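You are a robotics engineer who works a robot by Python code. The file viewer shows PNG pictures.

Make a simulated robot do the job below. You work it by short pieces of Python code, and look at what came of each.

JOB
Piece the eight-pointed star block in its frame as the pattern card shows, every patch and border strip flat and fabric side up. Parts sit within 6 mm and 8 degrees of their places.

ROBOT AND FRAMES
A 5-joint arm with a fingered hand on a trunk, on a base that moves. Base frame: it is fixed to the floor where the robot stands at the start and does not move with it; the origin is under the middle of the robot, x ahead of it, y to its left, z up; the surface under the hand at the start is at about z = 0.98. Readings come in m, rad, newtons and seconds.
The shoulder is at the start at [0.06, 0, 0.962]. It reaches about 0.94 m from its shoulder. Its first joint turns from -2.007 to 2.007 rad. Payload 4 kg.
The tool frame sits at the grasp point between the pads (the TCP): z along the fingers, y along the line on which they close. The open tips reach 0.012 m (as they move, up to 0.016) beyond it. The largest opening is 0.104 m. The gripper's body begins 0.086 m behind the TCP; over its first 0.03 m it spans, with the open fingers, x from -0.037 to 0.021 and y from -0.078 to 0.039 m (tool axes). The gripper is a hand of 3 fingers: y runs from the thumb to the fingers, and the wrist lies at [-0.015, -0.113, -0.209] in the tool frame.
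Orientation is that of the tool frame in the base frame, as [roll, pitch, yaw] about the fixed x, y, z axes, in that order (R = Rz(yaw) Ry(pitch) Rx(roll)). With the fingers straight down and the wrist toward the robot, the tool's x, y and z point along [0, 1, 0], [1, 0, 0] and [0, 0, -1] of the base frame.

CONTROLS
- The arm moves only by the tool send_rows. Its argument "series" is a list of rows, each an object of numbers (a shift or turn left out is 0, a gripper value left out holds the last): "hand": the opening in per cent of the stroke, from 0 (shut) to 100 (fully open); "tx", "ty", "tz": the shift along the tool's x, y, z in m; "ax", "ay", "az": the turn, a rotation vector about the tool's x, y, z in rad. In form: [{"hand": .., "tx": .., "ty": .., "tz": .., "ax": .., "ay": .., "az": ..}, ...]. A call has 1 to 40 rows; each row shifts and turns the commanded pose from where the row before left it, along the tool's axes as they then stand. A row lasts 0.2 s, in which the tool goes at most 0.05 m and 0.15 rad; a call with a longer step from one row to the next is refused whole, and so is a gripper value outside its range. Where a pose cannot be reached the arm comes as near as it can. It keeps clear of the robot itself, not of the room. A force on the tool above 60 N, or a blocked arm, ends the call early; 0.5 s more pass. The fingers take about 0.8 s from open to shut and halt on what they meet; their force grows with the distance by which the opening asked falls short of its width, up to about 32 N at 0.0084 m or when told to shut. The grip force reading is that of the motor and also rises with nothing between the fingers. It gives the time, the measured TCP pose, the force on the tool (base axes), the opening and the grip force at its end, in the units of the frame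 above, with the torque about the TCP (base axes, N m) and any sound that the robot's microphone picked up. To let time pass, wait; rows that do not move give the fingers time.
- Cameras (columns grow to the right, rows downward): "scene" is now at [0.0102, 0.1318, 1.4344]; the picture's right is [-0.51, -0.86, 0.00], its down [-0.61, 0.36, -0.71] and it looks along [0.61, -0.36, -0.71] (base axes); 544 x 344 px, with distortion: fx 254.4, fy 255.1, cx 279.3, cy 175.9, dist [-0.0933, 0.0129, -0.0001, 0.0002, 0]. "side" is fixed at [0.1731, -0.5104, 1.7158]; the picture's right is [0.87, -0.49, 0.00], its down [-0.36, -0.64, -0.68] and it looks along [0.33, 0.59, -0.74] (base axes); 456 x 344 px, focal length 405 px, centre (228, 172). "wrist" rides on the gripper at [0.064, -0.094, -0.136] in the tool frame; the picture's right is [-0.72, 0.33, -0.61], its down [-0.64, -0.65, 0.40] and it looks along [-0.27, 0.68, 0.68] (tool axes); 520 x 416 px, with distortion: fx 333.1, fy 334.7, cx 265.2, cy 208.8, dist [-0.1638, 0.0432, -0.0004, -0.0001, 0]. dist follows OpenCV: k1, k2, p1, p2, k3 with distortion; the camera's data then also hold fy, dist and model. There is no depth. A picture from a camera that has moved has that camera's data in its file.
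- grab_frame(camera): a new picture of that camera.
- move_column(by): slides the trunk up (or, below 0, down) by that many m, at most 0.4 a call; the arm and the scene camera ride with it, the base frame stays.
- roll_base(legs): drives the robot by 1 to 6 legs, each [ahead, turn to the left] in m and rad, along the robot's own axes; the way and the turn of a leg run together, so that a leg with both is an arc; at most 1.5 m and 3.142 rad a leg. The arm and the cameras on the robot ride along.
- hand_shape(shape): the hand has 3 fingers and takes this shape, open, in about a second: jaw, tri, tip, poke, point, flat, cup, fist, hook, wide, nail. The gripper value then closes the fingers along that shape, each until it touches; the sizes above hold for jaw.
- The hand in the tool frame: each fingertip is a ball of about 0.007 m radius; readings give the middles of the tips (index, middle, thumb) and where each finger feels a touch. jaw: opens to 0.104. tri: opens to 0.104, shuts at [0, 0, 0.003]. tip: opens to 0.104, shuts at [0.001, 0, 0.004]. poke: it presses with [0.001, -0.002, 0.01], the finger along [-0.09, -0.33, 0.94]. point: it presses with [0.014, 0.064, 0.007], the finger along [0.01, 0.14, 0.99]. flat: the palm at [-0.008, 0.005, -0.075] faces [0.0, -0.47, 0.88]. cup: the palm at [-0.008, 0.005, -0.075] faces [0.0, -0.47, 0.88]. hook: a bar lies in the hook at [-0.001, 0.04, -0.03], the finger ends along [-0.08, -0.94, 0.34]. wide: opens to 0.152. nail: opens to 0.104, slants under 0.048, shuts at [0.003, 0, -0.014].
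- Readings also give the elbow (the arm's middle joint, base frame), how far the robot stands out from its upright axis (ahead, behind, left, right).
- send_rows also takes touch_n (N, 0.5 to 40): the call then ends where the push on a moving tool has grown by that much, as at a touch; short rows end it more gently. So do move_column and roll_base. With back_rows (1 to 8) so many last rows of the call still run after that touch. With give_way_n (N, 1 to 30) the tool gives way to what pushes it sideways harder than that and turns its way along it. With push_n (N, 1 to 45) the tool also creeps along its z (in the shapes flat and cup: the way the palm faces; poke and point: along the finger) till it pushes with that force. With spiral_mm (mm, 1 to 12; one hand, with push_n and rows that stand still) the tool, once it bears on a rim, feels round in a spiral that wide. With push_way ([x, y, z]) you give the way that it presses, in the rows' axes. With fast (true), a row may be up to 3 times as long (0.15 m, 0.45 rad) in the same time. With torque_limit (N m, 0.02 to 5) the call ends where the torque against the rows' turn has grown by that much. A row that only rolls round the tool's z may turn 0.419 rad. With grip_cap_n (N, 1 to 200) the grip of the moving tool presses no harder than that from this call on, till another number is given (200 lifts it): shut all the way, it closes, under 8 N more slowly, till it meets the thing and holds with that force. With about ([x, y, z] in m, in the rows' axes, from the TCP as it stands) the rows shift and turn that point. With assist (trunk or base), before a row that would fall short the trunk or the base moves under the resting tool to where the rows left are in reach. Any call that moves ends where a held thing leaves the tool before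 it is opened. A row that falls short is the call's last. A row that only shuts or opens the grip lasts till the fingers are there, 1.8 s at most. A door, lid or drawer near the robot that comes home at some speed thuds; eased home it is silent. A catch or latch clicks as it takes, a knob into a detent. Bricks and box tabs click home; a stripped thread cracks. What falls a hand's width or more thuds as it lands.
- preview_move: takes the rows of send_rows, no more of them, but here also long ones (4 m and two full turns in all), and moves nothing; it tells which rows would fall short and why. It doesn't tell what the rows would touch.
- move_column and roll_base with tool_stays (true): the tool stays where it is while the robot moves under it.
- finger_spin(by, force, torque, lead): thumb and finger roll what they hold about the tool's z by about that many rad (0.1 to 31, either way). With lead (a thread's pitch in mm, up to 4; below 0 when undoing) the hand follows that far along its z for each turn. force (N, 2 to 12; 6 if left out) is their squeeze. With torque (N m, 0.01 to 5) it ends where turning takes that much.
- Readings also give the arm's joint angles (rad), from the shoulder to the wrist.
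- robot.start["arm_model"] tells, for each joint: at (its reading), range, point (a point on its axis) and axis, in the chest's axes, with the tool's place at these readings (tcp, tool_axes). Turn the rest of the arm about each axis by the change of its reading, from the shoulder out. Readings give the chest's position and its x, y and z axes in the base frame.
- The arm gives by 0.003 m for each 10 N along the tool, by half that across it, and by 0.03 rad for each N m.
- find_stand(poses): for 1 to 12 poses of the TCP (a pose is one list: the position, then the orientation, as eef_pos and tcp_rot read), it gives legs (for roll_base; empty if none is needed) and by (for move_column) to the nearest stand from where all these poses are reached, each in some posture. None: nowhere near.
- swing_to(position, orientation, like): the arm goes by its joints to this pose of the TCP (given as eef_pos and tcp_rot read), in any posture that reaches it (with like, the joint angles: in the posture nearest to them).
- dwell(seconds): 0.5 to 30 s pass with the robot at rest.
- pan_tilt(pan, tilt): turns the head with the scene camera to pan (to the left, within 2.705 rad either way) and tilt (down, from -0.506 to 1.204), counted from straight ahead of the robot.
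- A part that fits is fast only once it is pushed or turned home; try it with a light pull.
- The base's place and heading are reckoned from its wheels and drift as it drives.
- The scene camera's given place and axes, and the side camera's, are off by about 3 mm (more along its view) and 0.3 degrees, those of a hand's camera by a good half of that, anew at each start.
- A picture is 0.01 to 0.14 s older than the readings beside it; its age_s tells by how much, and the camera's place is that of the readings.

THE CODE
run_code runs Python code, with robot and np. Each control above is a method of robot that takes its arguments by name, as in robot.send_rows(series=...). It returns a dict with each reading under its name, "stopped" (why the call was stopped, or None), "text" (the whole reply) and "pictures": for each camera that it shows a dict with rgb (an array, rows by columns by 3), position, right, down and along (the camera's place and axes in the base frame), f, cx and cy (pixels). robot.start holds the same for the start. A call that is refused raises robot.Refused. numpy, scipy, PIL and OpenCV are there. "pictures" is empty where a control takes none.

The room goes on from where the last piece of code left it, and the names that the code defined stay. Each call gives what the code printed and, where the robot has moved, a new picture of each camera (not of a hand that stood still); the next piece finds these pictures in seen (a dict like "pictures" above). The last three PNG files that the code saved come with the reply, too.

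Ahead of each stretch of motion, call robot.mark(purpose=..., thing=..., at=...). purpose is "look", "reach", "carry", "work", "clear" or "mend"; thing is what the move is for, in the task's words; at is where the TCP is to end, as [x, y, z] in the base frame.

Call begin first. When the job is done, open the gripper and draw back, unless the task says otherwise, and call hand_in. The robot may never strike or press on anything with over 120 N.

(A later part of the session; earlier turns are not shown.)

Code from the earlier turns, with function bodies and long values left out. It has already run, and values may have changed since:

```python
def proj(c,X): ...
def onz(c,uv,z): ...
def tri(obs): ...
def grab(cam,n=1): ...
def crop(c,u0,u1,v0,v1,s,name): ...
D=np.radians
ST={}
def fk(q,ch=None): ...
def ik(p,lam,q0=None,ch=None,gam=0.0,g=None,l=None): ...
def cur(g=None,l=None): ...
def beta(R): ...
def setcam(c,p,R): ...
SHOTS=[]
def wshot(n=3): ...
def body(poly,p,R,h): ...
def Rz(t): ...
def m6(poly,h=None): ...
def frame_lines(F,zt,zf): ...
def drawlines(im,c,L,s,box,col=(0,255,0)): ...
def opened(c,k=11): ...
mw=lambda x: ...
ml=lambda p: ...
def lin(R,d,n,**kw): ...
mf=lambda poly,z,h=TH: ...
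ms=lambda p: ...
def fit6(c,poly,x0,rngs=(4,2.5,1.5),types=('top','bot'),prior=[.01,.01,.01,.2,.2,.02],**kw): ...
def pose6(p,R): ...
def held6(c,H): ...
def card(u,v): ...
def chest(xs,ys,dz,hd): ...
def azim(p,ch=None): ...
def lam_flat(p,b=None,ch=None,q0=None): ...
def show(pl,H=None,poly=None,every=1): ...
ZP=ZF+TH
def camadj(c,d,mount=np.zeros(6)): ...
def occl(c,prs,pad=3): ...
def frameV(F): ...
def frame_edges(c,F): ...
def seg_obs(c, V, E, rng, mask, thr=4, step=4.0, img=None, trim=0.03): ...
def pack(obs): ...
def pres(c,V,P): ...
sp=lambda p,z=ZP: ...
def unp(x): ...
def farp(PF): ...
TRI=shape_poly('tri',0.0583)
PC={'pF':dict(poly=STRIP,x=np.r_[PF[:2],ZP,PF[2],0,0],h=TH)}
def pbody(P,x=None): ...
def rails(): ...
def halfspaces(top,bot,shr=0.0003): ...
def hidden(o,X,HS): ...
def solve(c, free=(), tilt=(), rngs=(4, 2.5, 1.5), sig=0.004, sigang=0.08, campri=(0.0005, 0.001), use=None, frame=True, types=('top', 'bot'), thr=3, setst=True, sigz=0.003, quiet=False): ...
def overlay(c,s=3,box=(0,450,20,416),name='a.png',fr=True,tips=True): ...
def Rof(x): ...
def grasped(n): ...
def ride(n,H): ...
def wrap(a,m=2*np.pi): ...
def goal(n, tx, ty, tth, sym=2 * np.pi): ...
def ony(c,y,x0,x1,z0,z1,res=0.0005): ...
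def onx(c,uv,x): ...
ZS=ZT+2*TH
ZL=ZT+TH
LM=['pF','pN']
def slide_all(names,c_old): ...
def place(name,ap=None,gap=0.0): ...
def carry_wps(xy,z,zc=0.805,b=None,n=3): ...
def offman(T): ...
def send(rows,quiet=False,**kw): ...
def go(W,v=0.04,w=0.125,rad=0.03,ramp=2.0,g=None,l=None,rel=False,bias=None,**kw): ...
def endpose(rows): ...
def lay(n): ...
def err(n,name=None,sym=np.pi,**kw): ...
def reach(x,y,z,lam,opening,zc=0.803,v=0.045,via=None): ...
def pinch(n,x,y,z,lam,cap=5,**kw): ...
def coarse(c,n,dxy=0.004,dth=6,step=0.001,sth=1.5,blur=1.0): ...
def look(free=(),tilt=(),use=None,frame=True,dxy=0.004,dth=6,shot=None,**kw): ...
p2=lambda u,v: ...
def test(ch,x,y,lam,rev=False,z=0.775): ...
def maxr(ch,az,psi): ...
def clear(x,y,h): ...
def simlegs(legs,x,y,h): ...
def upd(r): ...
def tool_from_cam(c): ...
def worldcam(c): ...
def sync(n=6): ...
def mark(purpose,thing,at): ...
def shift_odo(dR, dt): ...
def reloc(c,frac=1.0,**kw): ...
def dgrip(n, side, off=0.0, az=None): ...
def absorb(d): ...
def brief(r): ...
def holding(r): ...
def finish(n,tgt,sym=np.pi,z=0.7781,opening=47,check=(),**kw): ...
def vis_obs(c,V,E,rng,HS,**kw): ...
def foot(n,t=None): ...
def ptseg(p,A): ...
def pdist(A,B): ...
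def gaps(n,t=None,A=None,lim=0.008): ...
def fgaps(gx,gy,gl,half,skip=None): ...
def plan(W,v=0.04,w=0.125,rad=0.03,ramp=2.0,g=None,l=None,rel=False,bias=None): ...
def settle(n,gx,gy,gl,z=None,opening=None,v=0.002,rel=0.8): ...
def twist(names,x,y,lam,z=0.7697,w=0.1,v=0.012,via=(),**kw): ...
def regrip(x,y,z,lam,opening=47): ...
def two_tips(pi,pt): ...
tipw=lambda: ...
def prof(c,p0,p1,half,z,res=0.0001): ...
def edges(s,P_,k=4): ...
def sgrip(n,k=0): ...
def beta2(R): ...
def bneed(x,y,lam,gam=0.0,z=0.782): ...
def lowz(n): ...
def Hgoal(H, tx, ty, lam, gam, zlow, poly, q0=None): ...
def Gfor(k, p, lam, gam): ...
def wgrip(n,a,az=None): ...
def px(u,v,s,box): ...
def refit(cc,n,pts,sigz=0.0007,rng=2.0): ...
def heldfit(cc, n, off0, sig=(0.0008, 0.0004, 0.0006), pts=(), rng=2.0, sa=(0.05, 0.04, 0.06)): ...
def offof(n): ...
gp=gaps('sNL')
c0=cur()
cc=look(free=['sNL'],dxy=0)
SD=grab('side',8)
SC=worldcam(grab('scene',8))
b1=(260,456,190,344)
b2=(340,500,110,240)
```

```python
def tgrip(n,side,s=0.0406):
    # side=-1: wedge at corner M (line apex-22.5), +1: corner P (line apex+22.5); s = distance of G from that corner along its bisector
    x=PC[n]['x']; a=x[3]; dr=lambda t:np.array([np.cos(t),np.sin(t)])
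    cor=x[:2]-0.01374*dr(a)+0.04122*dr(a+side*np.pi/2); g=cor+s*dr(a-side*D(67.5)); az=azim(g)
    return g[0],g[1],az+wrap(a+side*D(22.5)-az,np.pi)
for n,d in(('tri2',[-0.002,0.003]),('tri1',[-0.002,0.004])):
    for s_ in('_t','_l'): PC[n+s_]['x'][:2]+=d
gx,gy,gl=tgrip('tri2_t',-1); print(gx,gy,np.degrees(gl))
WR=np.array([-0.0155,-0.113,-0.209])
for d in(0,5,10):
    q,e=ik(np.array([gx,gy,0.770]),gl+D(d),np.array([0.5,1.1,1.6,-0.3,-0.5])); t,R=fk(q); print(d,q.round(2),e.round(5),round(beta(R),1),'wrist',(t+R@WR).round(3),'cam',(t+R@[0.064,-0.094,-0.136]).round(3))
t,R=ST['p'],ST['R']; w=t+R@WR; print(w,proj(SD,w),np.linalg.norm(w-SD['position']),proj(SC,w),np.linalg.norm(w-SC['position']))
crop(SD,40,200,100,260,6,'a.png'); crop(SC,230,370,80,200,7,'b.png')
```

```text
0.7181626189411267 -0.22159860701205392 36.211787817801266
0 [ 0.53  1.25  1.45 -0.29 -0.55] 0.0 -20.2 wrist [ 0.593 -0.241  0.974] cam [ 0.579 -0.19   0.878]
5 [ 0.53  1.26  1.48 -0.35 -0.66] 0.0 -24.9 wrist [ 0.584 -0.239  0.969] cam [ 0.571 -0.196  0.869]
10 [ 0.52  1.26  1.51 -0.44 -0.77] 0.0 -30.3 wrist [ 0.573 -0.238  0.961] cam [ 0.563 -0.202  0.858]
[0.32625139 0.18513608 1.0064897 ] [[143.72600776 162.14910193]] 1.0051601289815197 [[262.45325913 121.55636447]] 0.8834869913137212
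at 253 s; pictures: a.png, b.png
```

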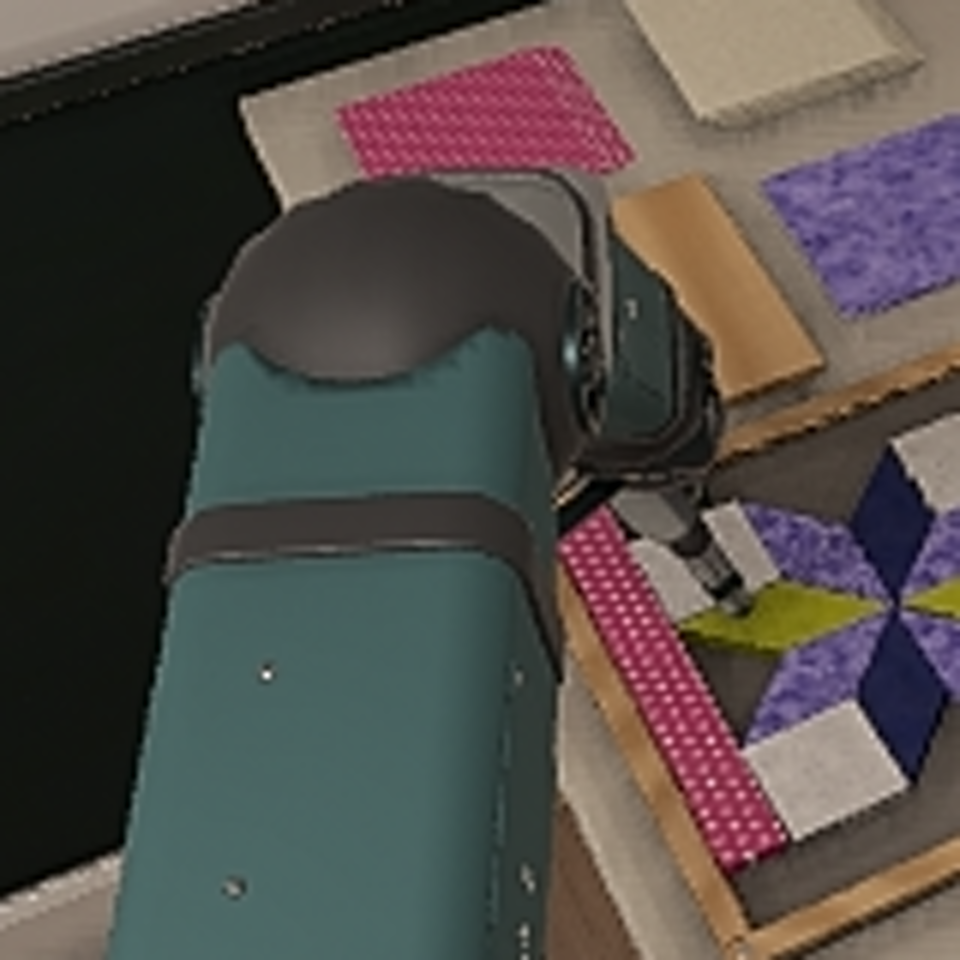

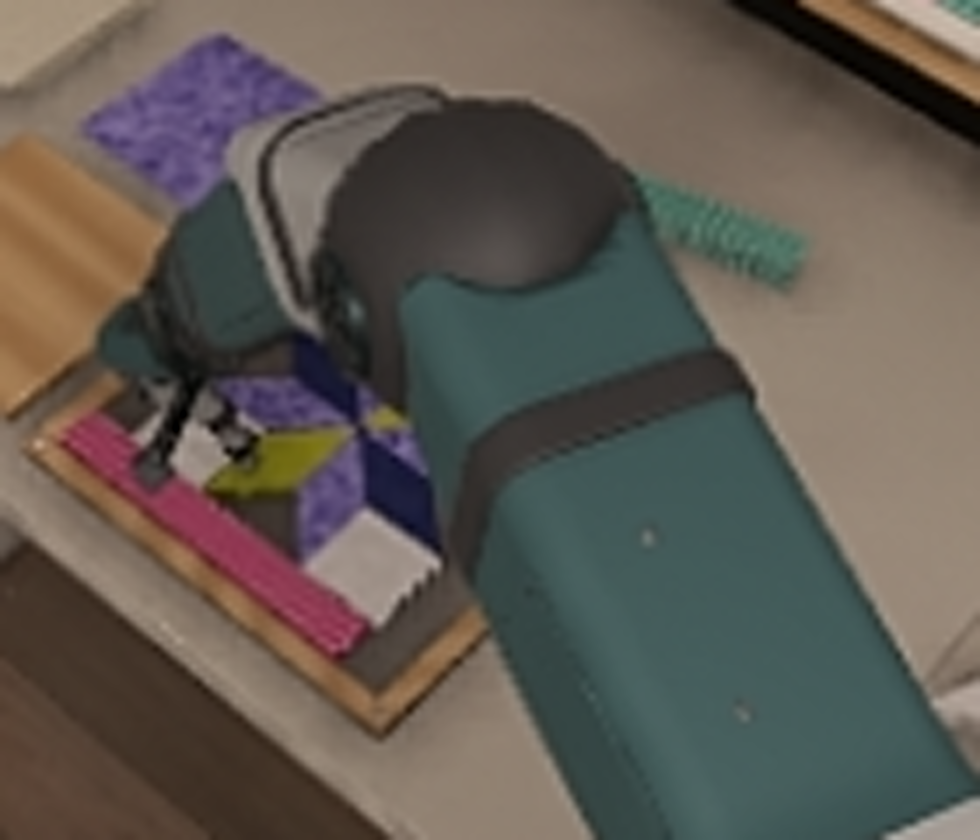

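```python
c0=cur()
r=go([(c0[0],c0[1]-0.0016,c0[2]+0.0008,c0[3],None,c0[4])],v=0.0015,ramp=1,rel=1.0)
PC['sNL']['x'][1]=0.2664
cc=look(free=['sNL'],dxy=0); print(gaps('sNL'),tipw().round(4))
gx,gy,gl=tgrip('tri2_t',-1); c0=cur()
mark('reach','white triangles',[gx,gy,0.771])
v1=(0.56,0.0); v2=(0.69,-0.16)
W=[(c0[0],c0[1]+0.002,0.789,c0[3],None,D(-8)),(c0[0]+0.002,c0[1]+0.002,0.808,c0[3],None,D(-5)),(*v1,0.808,azim(v1)+D(26),48),(*v2,0.802,azim(v2)+D(26)),(gx,gy,0.801,gl),(gx,gy,0.792,gl)]
pl=plan(W,v=0.042,rad=0.02,ramp=2.5); print(len(pl['rows'])); r=send(pl['rows'])
cc=look(free=['tri2_t'],dxy=0.005,dth=6,frame=False,use=[]); overlay(cc,s=3,box=(0,450,0,416))
```

```text
t=254.5 stop=None G=[0.3674 0.2632 0.7834] lam=88.74 gam=-8.54 beta=-15.1 F=[0.4, 0.4, -0.2] gap=0.0635 gf=0.0 idx=[0.0014 0.038  0.0045] th=[ 0.0006 -0.0384  0.0033] chestz=1.21
    cmd-act [-0.8  0.6  1.7] [ 5.3 -1.7  2.6]
cam corr [ 0.2  0.1  0.7 -0.1  0.4 -0.9] frame pts 87
sNL [0.3664 0.2651 0.777 ] [1.14 0.   0.  ] n 14 res 0.03 in tool [2.9 2.4 9.3]
{'pN': 0.4, 'D6': -0.9, 'D5': 0.3} [[0.3674 0.3011 0.7766]
 [0.3628 0.2676 0.8355]
 [0.3662 0.2257 0.7893]]
18
t=258.6 stop=None G=[ 0.7187 -0.2199  0.7929] lam=36.14 gam=-0.00 beta=-20.1 F=[-0.1, -0.3, -0.2] gap=0.0494 gf=0.0 idx=[-0.0002  0.0316  0.004 ] th=[ 0.0007 -0.0329  0.0034] chestz=1.21
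    cmd-act [-0.4 -0.5 -0.5] [-1.4 -1.1  1.3]
coarse tri2_t [ 4. -2.] -1.5 3.15
cam corr [-0.   0.   0.9 -0.2 -0.4 -0. ] frame pts 0
tri2_t [ 0.7275 -0.2246  0.778 ] [-122.    0.    0.] n 70 res 0.16 in tool [-3.  4. 21.]
at 259 s; pictures: scene, wrist, side, a.png
```

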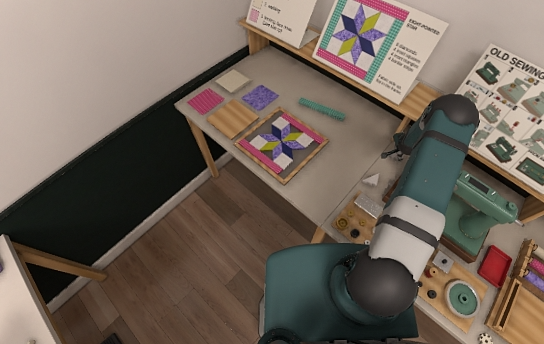

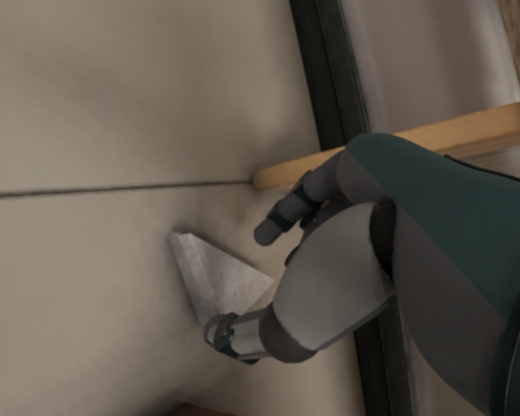

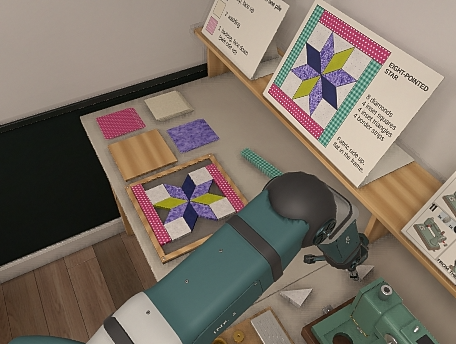

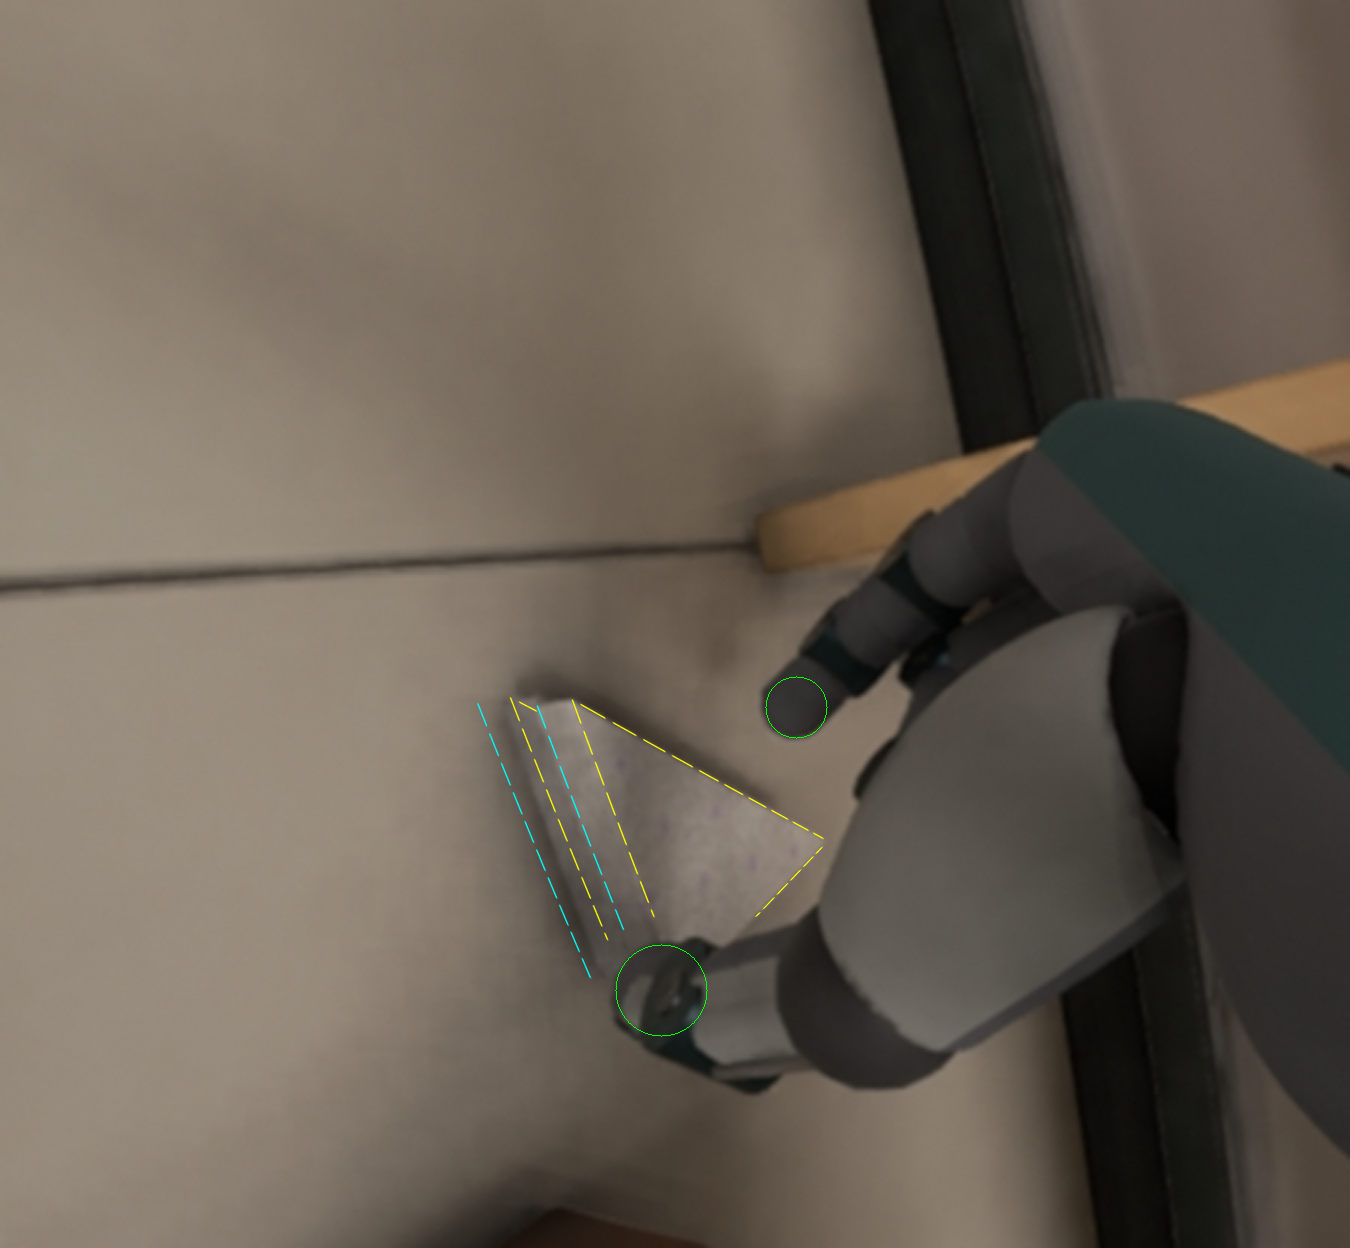

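```python
PC['sNL']['x'][[1,3]]=[0.2656,D(0.4)]
PC['tri2_l']['x'][[0,1,3]]=PC['tri2_t']['x'][[0,1,3]]+[-0.0005,0.0005,0]
cc=look(free=['tri2_t','tri2_l'],dxy=0,frame=False,use=[],shot=SHOTS[-1])
a=np.array(tgrip('tri2_t',-1,0.0435)); b=np.array(tgrip('tri2_l',-1,0.0435)); gx,gy,gl=(a+b)/2; print(a,b)
r=pinch('tri2_t',gx,gy,0.7696,gl); assert holding(r)
cc=look(free=['tri2_t','tri2_l'],dxy=0.002,dth=3,frame=False,use=[]); overlay(cc,s=4,box=(120,360,150,400))
```

```text
cam corr [ 0.   0.   0.9 -0.2 -0.4  0. ] frame pts 0
tri2_t [ 0.7276 -0.2247  0.778 ] [-122.    0.    0.] n 70 res 0.16 in tool [-3.  4. 21.]
tri2_l [ 0.7266 -0.2242  0.769 ] [-124.01    0.      0.  ] n 32 res 0.08 in tool [ 0.9  3.4 29.1]
[ 0.72517237 -0.22656961  0.61959528] [ 0.72408057 -0.2260641   0.584593  ]
t=260.9 stop=None G=[ 0.7247 -0.2274  0.7699] lam=34.44 gam=-0.21 beta=-19.1 F=[0.3, 0.5, -0.6] gap=0.0348 gf=3.7 idx=[-0.0004  0.0244  0.0036] th=[ 0.0004 -0.0247  0.0032] chestz=1.21
    {'touch': [[-0.0028, 0.0199, 0.0045], None, [-0.0017, -0.0202, 0.0044]]}
    cmd-act [-0.2  1.5 -0.8] [ 1.4 -3.5  1.6]
coarse tri2_t [2. 0.] 1.5 2.98
coarse tri2_l [1. 0.] 0.0 3.11
cam corr [ 0.  0.  0. -0.  0.  0.] frame pts 0
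tri2_t [ 0.7291 -0.2247  0.778 ] [-121.66    0.      0.  ] n 42 res 0.18 in tool [-2.9  4.8 -4.6]
tri2_l [ 0.7274 -0.2243  0.769 ] [-124.14    0.      0.  ] n 28 res 0.12 in tool [1.3 3.6 3.5]
at 261 s; pictures: scene, wrist, side, a.png
```

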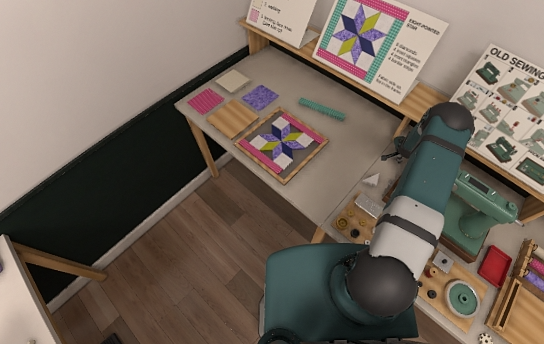

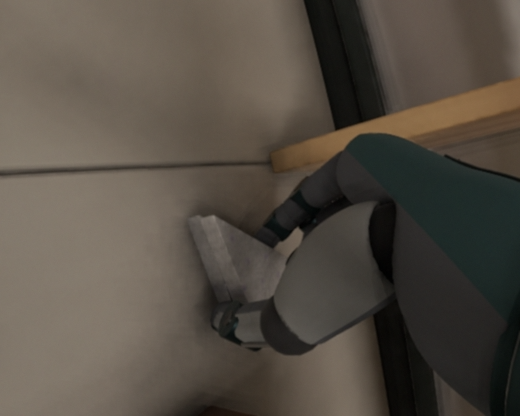

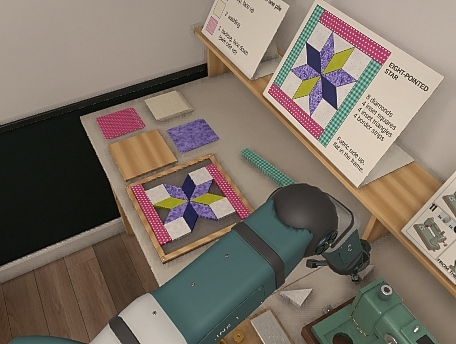

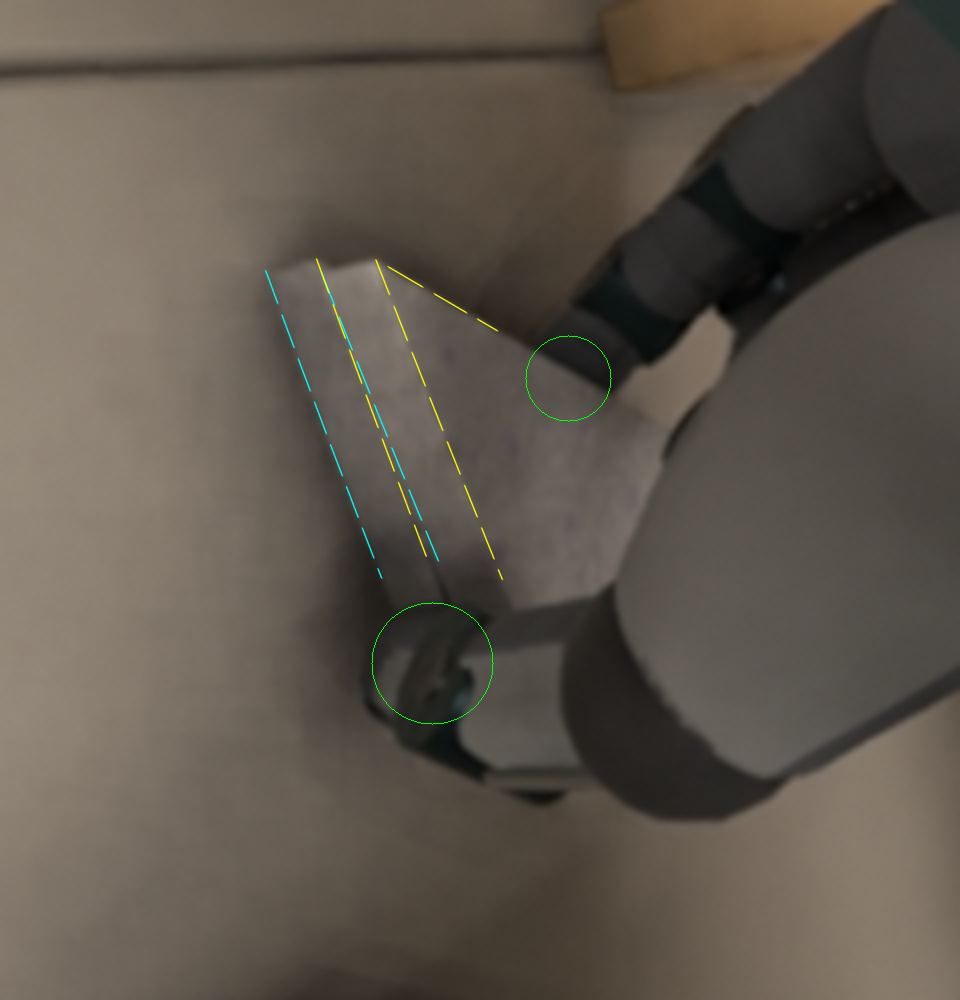

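```python
c0=cur(); xy=np.array([0.585,-0.055]); b=beta(ST['R']); Ht=grasped('tri2_t'); Hl=grasped('tri2_l')
mark('carry','white triangles',[*xy,0.770])
W=carry_wps(xy,0.7697,zc=0.776,n=3)
pl=plan(W,v=0.028,rad=0.004,ramp=2); r=send(pl['rows']); ride('tri2_t',Ht); ride('tri2_l',Hl)
for n,z in(('tri2_t',ZS),('tri2_l',ZL)): PC[n]['x'][2]=z; PC[n]['x'][4:]=0
cc=look(free=['tri2_t','tri2_l'],dxy=0.002,dth=3); overlay(cc,s=3,box=(0,450,0,416))
```

```text
t=263.5 stop=None G=[ 0.5864 -0.0554  0.7701] lam=54.01 gam=0.03 beta=-19.1 F=[0.2, 0.5, -0.6] gap=0.0361 gf=3.2 idx=[-0.0004  0.0244  0.0036] th=[ 0.0001 -0.0259  0.0031] chestz=1.21
    {'touch': [[-0.0021, 0.0192, 0.0033], None, [-0.0013, -0.0206, 0.0036]]}
    cmd-act [-1.2  1.6 -0. ] [0.5 1.5 2.6]
coarse tri2_t [ 1. -1.] -3.0 2.67
coarse tri2_l [ 1. -1.] 1.5 3.32
cam corr [ 0.2 -0.5 -0.3 -0.1 -0.1 -0. ] frame pts 23
tri2_t [ 0.5903 -0.0523  0.778 ] [-103.24    0.      0.  ] n 42 res 0.28 in tool [-3.5  4.7 -4.5]
tri2_l [ 0.5884 -0.0528  0.769 ] [-103.03    0.      0.  ] n 28 res 0.11 in tool [0.6 3.2 3.6]
at 264 s; pictures: scene, wrist, side, a.png
```

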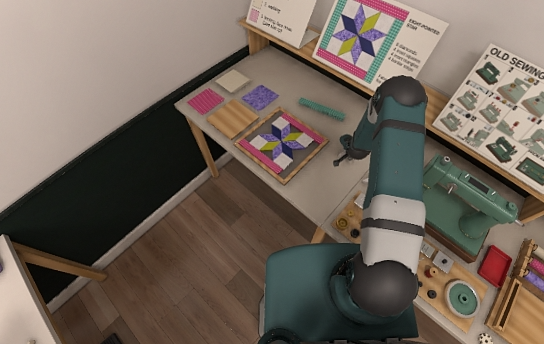

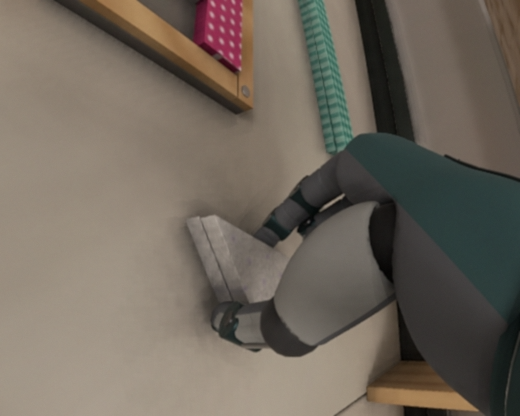

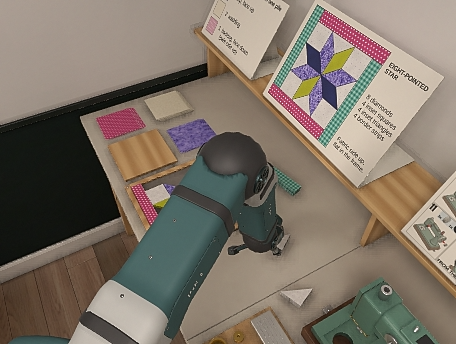

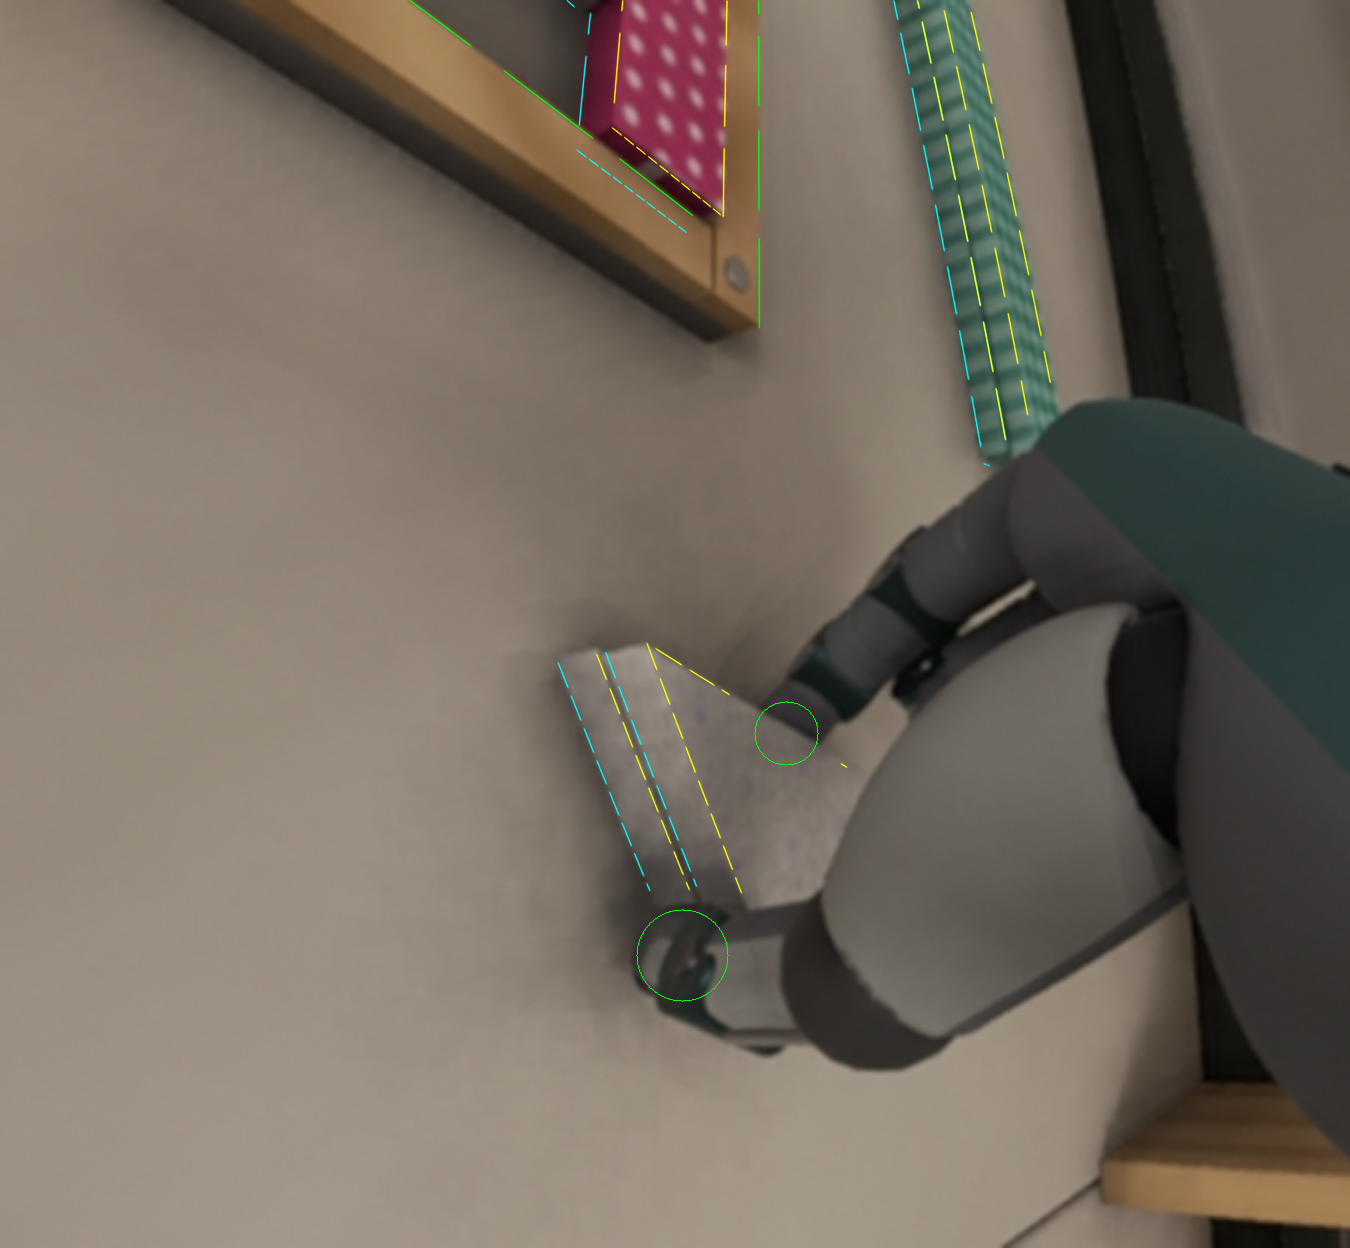

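```python
p=place('tL',gap=0.004); PC['tmp']=dict(PC['tri2_t']); PC['tmp']['x']=np.array([p[0],p[1],ZP,p[2],0,0]); g=tgrip('tmp',-1,0.042); del PC['tmp']
b=bneed(g[0],g[1],g[2],D(-10.5)); c0=cur(); gl=lam_flat(c0[:2],b); print(g,b,np.degrees(gl))
mark('work','white triangles',[c0[0],c0[1],0.7696])
c0=cur(); r=go([(c0[0],c0[1],0.7695,gl)],v=0.012,w=0.1,ramp=1.5,rel=True,grip_cap_n=1.5); slide_all(['tri2_t','tri2_l'],c0)
cc=look(free=['tri2_t','tri2_l'],dxy=0.004,dth=4.5); overlay(cc,s=4,box=(120,360,150,400))
```

```text
(np.float64(0.4358930364127385), np.float64(0.28355570846622646), np.float64(1.1757057948188518)) -4.04467987137318 34.32042724620677
t=265.1 stop=None G=[ 0.5867 -0.0555  0.7695] lam=34.54 gam=-0.07 beta=-4.2 F=[-0.1, -0.4, 0.0] gap=0.0328 gf=1.1 idx=[-0.0004  0.0244  0.0036] th=[ 0.0001 -0.0259  0.0031] chestz=1.21
    {'touch': [[-0.0021, 0.0194, 0.0042], None, [-0.0021, -0.0189, 0.0031]]}
    cmd-act [-0.7  1.2  0.4] [ 3.5  1.5 -2.5]
coarse tri2_t [ 0. -3.] 1.5 2.99
coarse tri2_l [-1. -1.] 1.5 3.25
cam corr [ 0.  -0.5 -0.2 -0.1 -0.1 -0.1] frame pts 27
tri2_t [ 0.5913 -0.056   0.778 ] [-119.59    0.      0.  ] n 44 res 0.18 in tool [-3.2  3.3 -5.5]
tri2_l [ 0.5886 -0.0541  0.769 ] [-119.54    0.      0.  ] n 26 res 0.09 in tool [0.5 2.2 3.2]
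at 265 s; pictures: scene, wrist, side, a.png
```

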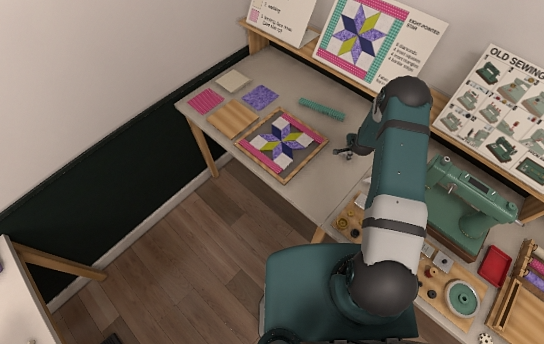

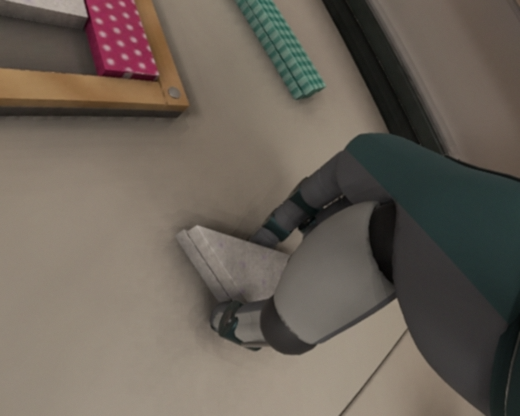

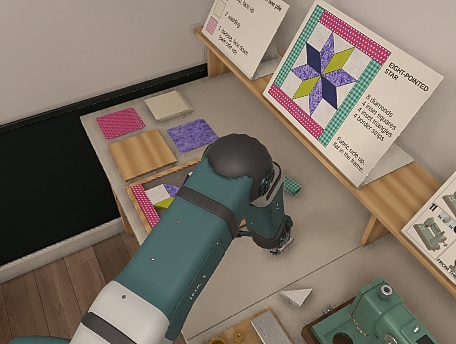

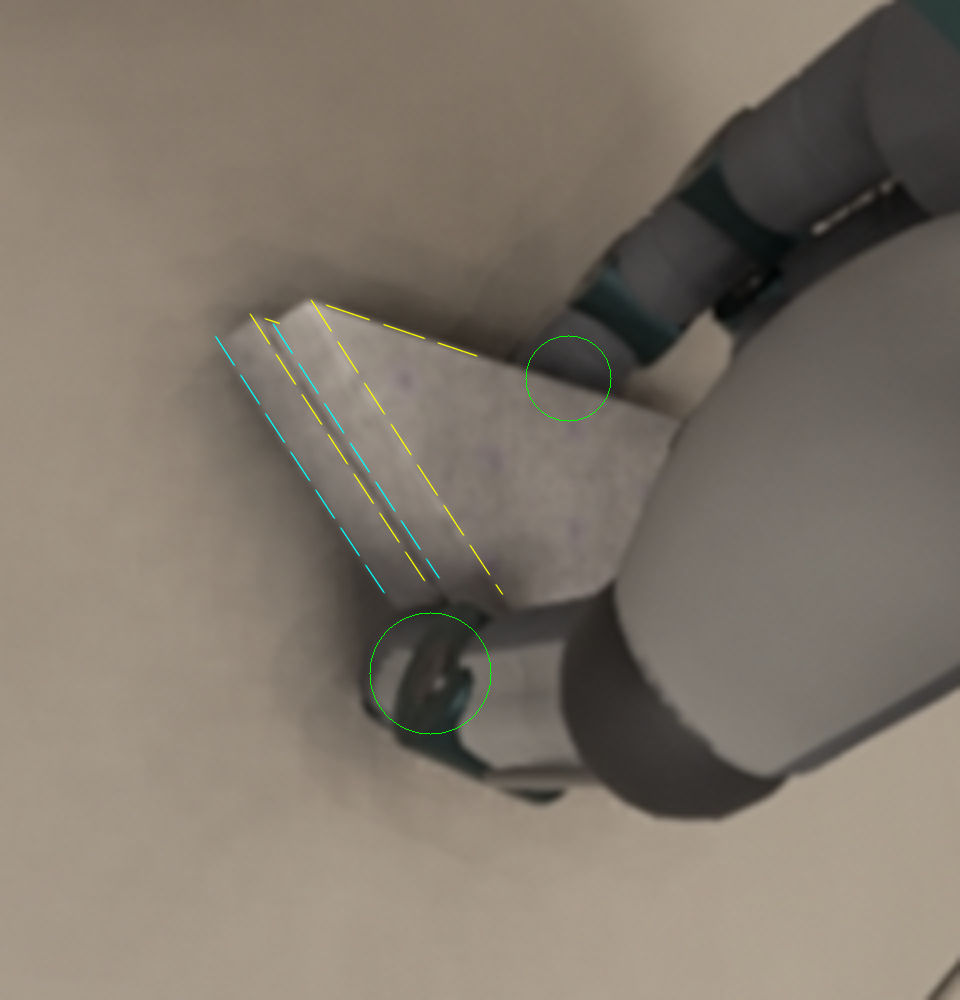

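```python
c0=cur(); r=go([(c0[0],c0[1],0.7695,c0[3]-D(7))],v=0.012,w=0.08,ramp=1,rel=1.0); slide_all(['tri2_t','tri2_l'],c0)
cc=look(free=['tri2_t','tri2_l'],dxy=0.002,dth=3)
gx,gy,gl=tgrip('tri2_t',-1,0.0425); print(gx,gy,np.degrees(gl),cur())
mark('reach','white triangle',[gx,gy,0.778])
r=regrip(gx,gy,0.7776,gl,opening=43); assert holding(r)
PC['tri2_t']['types']=('top','bot')
cc=look(free=['tri2_t'],dxy=0.002,dth=3); overlay(cc,s=4,box=(120,360,150,400)); print(offof('tri2_t')*1000)
```

```text
t=266.2 stop=None G=[ 0.5867 -0.0556  0.7695] lam=27.29 gam=-0.05 beta=0.9 F=[-1.1, 0.5, -0.3] gap=0.0328 gf=1.9 idx=[-0.0004  0.0244  0.0036] th=[ 0.0001 -0.0259  0.0031] chestz=1.21
    {'touch': [[-0.0032, 0.0184, 0.004], None, [-0.0023, -0.0187, 0.0035]]}
    cmd-act [-0.7  1.3  0.5] [ 1.3 -0.6  1.8]
coarse tri2_t [0. 0.] 0.0 3.01
coarse tri2_l [0. 0.] 0.0 3.37
cam corr [ 0.2 -0.2  0.2  0.1 -0.1 -0.2] frame pts 25
tri2_t [ 0.5916 -0.0562  0.778 ] [-126.22    0.      0.  ] n 46 res 0.14 in tool [-2.4  3.5 -5.3]
tri2_l [ 0.5891 -0.0539  0.769 ] [-126.57    0.      0.  ] n 25 res 0.08 in tool [0.6 2.4 3.7]
0.5885078939607178 -0.057074284112366536 31.277407124978957 [ 5.86892965e-01 -5.57235466e-02  7.69690614e-01  4.76174155e-01
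 -6.96229056e-04]
t=269.0 stop=None G=[ 0.5889 -0.0571  0.7776] lam=31.07 gam=0.06 beta=-2.0 F=[0.6, -0.4, 0.8] gap=0.0336 gf=5.3 idx=[-0.0004  0.023   0.0039] th=[ 0.0001 -0.0259  0.0031] chestz=1.21
    {'touch': [[-0.0018, 0.0167, 0.0043], None, [-0.0018, -0.0197, 0.0023]]}
    cmd-act [-0.8  1.4  0.4] [-0.6  0.3  4.6]
coarse tri2_t [1. 0.] 1.5 4.08
cam corr [-0.3 -0.3 -0.2 -0.1 -0.1  0.1] frame pts 25
tri2_t [ 0.5916 -0.0563  0.778 ] [-125.83    0.      0.  ] n 46 res 0.1 in tool [-0.5  2.7  2.5]
[-0.49259733  3.06953199  0.53534968]
at 269 s; pictures: scene, wrist, side, a.png
```

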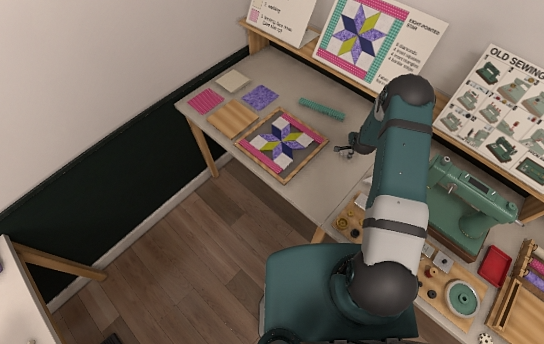

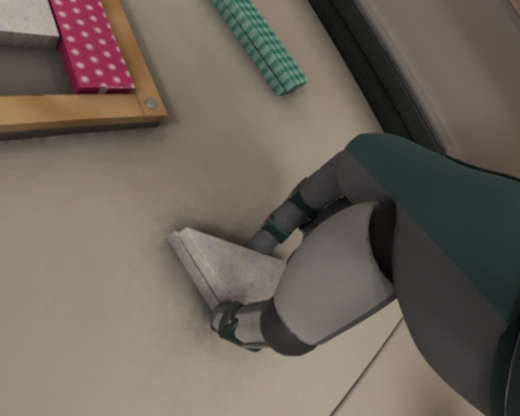

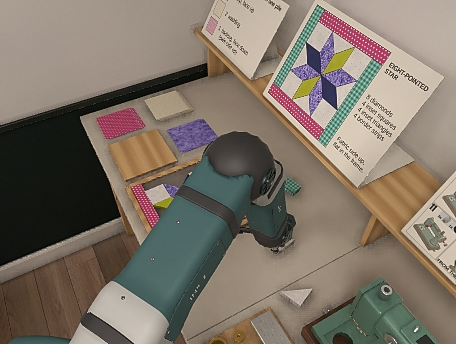

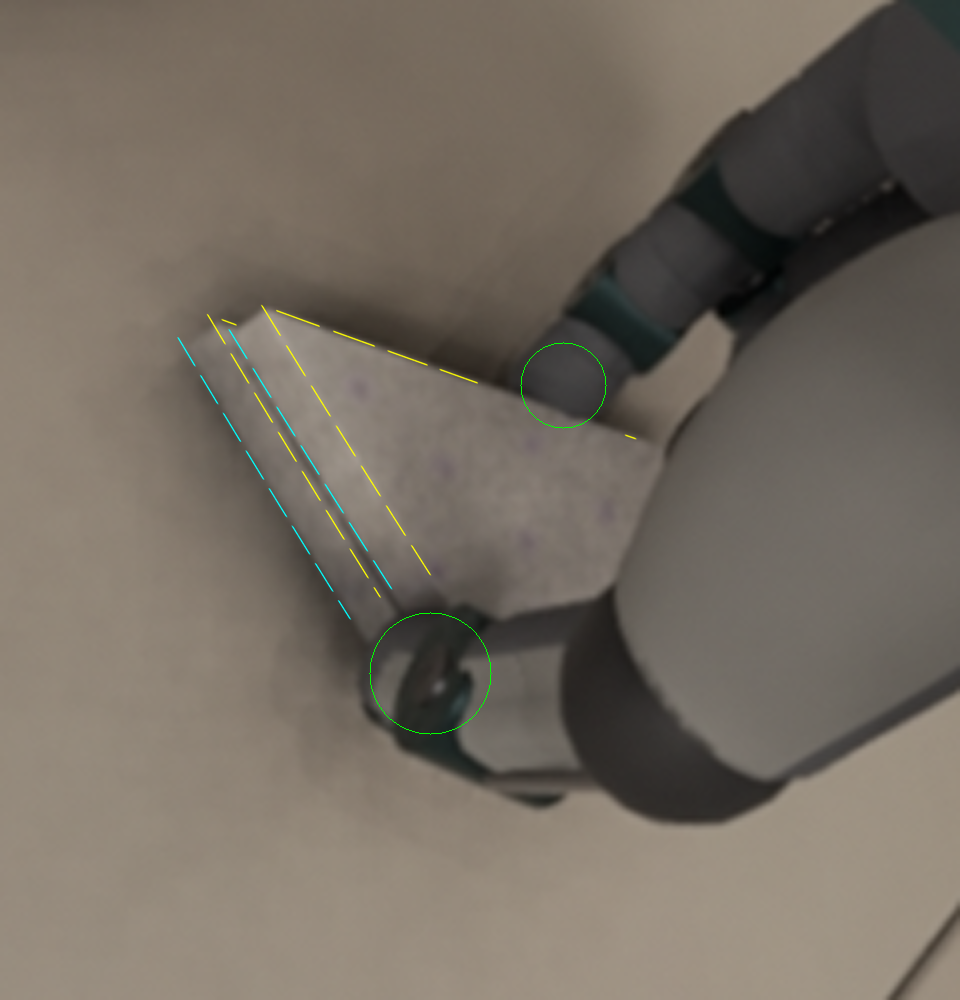

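```python
H=grasped('tri2_t'); OFF=offof('tri2_t'); p=place('tL',gap=0.004); la=goal('tri2_t',*p)[2]; ga=D(-10.5)
g,bot=Hgoal(H,p[0],p[1],la,ga,0.780,TRI); print(g,np.degrees(la),bot.round(4).tolist(),gaps('tri2_t',A=bot[:,:2]))
c0=cur(); mark('carry','white triangle',[g[0],g[1],0.783]); mid=(c0[:2]+g[:2])/2
W=[(c0[0],c0[1],0.803,c0[3]),(*mid,0.805,lam_flat(mid),None,D(-3)),(g[0],g[1],0.806,la,None,ga),(*g,la,None,ga)]
pl=plan(W,v=0.04,rad=0.012); show(pl,H,TRI,2)
r=send(pl['rows']); PC['tL']=PC.pop('tri2_t')
c=wshot(6); cc=solve(c,use=LM,rngs=(2.5,1.5),thr=2); ride('tL',H); heldfit(cc,'tL',OFF,sig=(0.0015,0.0006,0.0006),rng=4,sa=(0.05,0.05,0.08))
overlay(cc,box=(0,450,0,416)); print(pbody(PC['tL'])[1].round(4)); print(gaps('tL',A=pbody(PC['tL'])[1][:,:2]))
```

```text
[0.43705043 0.28482744 0.79318555] 66.76640438583544 [[0.4384, 0.2589, 0.7893], [0.4794, 0.2992, 0.78], [0.3971, 0.2996, 0.7837]] {'D4': 3.0, 'sFL': 3.8, 'D5': 3.4, 'sNL': 4.1}
[ 0.5887 -0.0575  0.7867] lam=31.1 b=-1.9 low=0.7782
[ 0.5674 -0.0094  0.8036] lam=36.0 b=-1.8 low=0.7944
[0.5375 0.058  0.8043] lam=42.9 b=-1.7 low=0.7945
[0.5077 0.1254 0.8051] lam=49.8 b=-2.0 low=0.7946
[0.4779 0.1927 0.8055] lam=57.0 b=-2.6 low=0.7938
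[0.4481 0.26   0.8058] lam=64.1 b=-3.5 low=0.7930
[0.4371 0.2848 0.7932] lam=66.8 b=-3.8 low=0.7800
t=272.1 stop=None G=[0.4378 0.2839 0.7921] lam=66.74 gam=-10.74 beta=-3.8 F=[-0.3, 0.4, -1.0] gap=0.0322 gf=5.1 idx=[-0.0004  0.023   0.0039] th=[-0.0003 -0.025   0.003 ] chestz=1.21
    {'touch': [[-0.0026, 0.017, 0.0036], None, [-0.0017, -0.02, 0.0027]]}
    cmd-act [-0.5  2.1  1.5] [ 3.9 -1.5  0.4]
cam corr [ 0.7 -0.8  0.8 -0.2  0.8 -1.4] frame pts 84
tL [0.4403 0.2859 0.7929] [-88.31 -10.44   8.53] n 72 res 0.13 offset [-0.5  3.2  0.6]
[[0.4401 0.2573 0.789 ]
 [0.4791 0.2984 0.7755]
 [0.3976 0.2972 0.7881]]
{'D4': 0.7, 'sFL': 3.5, 'D5': 2.0, 'sNL': 2.8}
at 272 s; pictures: scene, wrist, side, a.png
```

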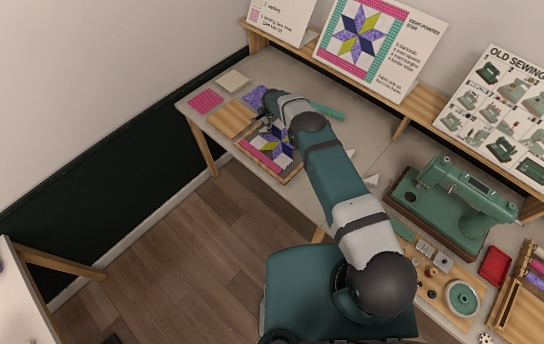

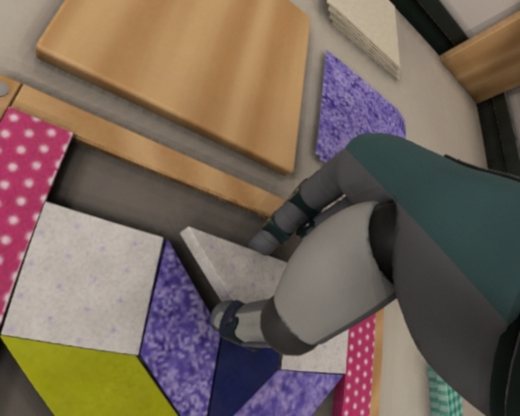

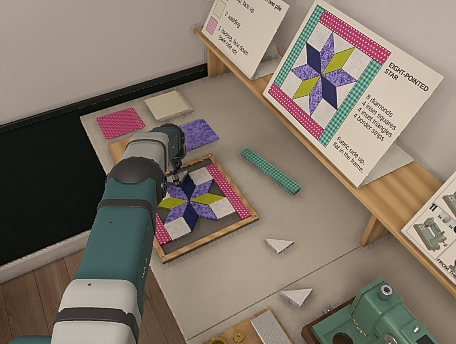

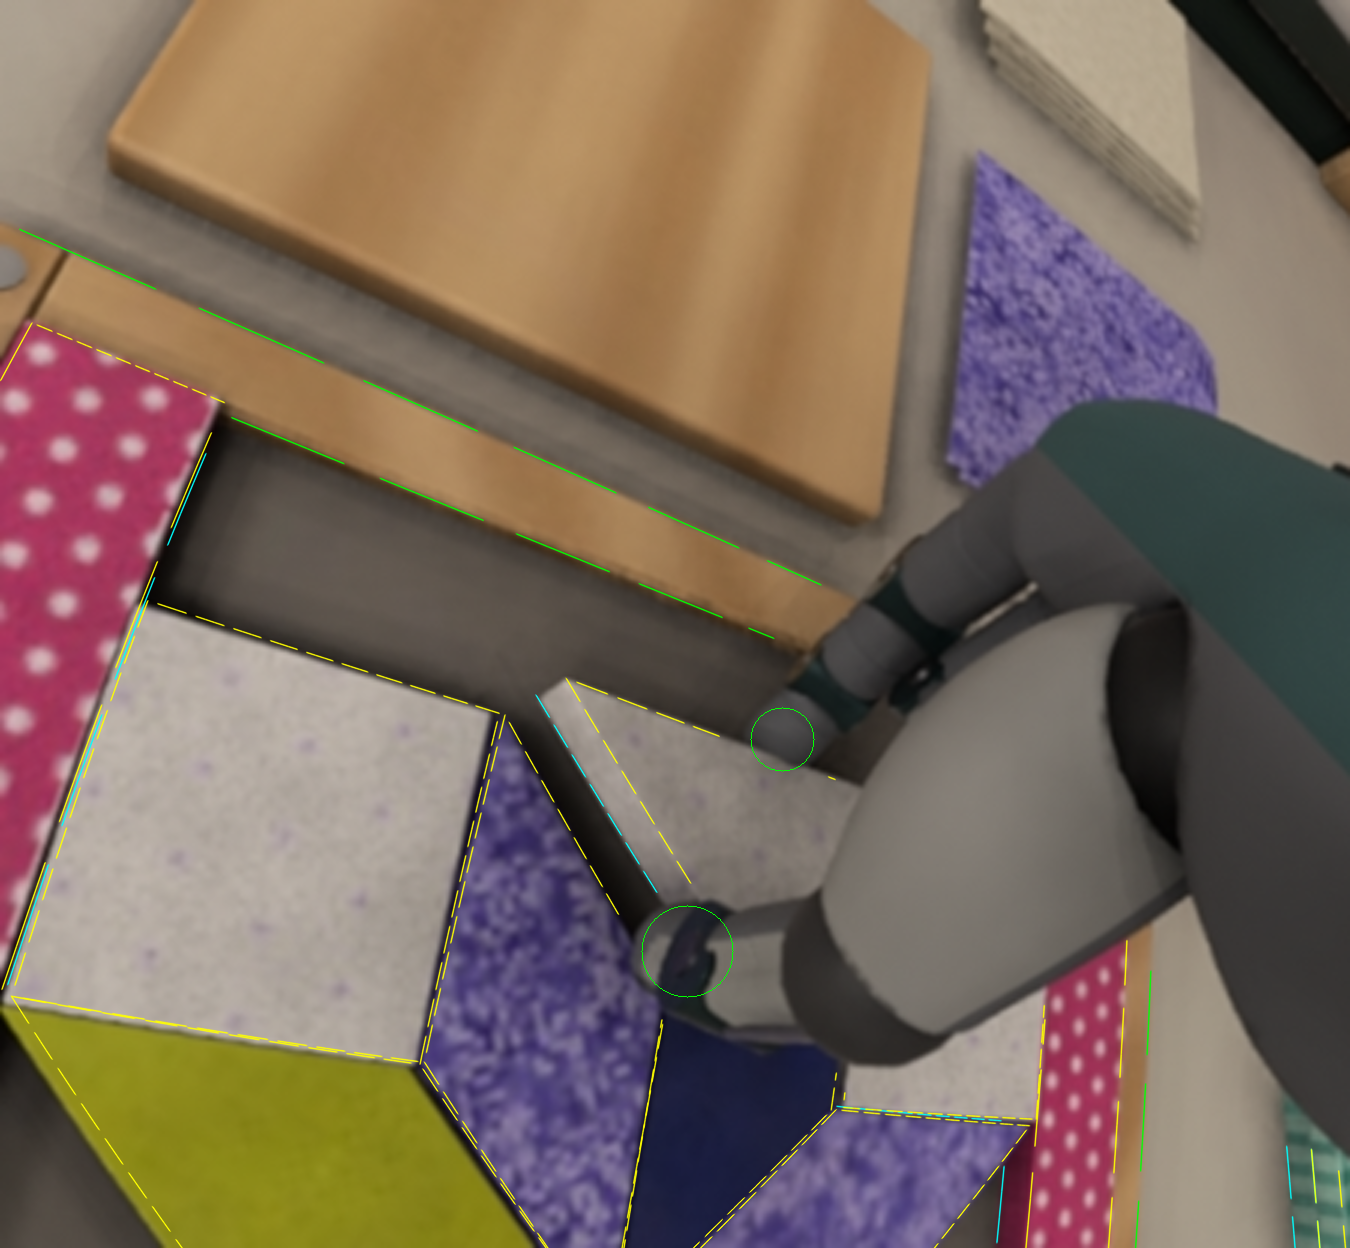

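```python
cc=solve(c,free=['sNL','D6','D5'],use=LM,rngs=(3,1.5),thr=2)
ride('tL',H); heldfit(cc,'tL',OFF+[-0.0012,0,0],sig=(0.002,0.0006,0.0006),rng=4,sa=(0.03,0.025,0.025))
print(pbody(PC['tL'])[1].round(4)); print(gaps('tL',A=pbody(PC['tL'])[1][:,:2]))
overlay(cc,s=4,box=(0,300,180,416))
```

```text
cam corr [ 0.4 -0.8  0.9 -0.3  0.7 -1.3] frame pts 84
sNL [0.3665 0.2649 0.777 ] [0.93 0.   0.  ] n 141 res 0.14 in tool [ 60.1 -41.7  23.3]
D6 [0.3872 0.216  0.777 ] [-22.98   0.     0.  ] n 25 res 0.06 in tool [ 22.2 -77.8  32.7]
D5 [0.4164 0.2453 0.777 ] [-67.63   0.     0.  ] n 53 res 0.07 in tool [  6.6 -40.   26.5]
tL [0.4403 0.2858 0.7931] [-90.46 -10.54   3.66] n 74 res 0.17 offset [-0.8  3.3  0.7]
[[0.4397 0.2572 0.7894]
 [0.4809 0.2971 0.7792]
 [0.3986 0.2983 0.7844]]
{'D4': 0.9, 'sFL': 1.2, 'D5': 4.1, 'sNL': 4.7}
at 272 s; pictures: a.png
```

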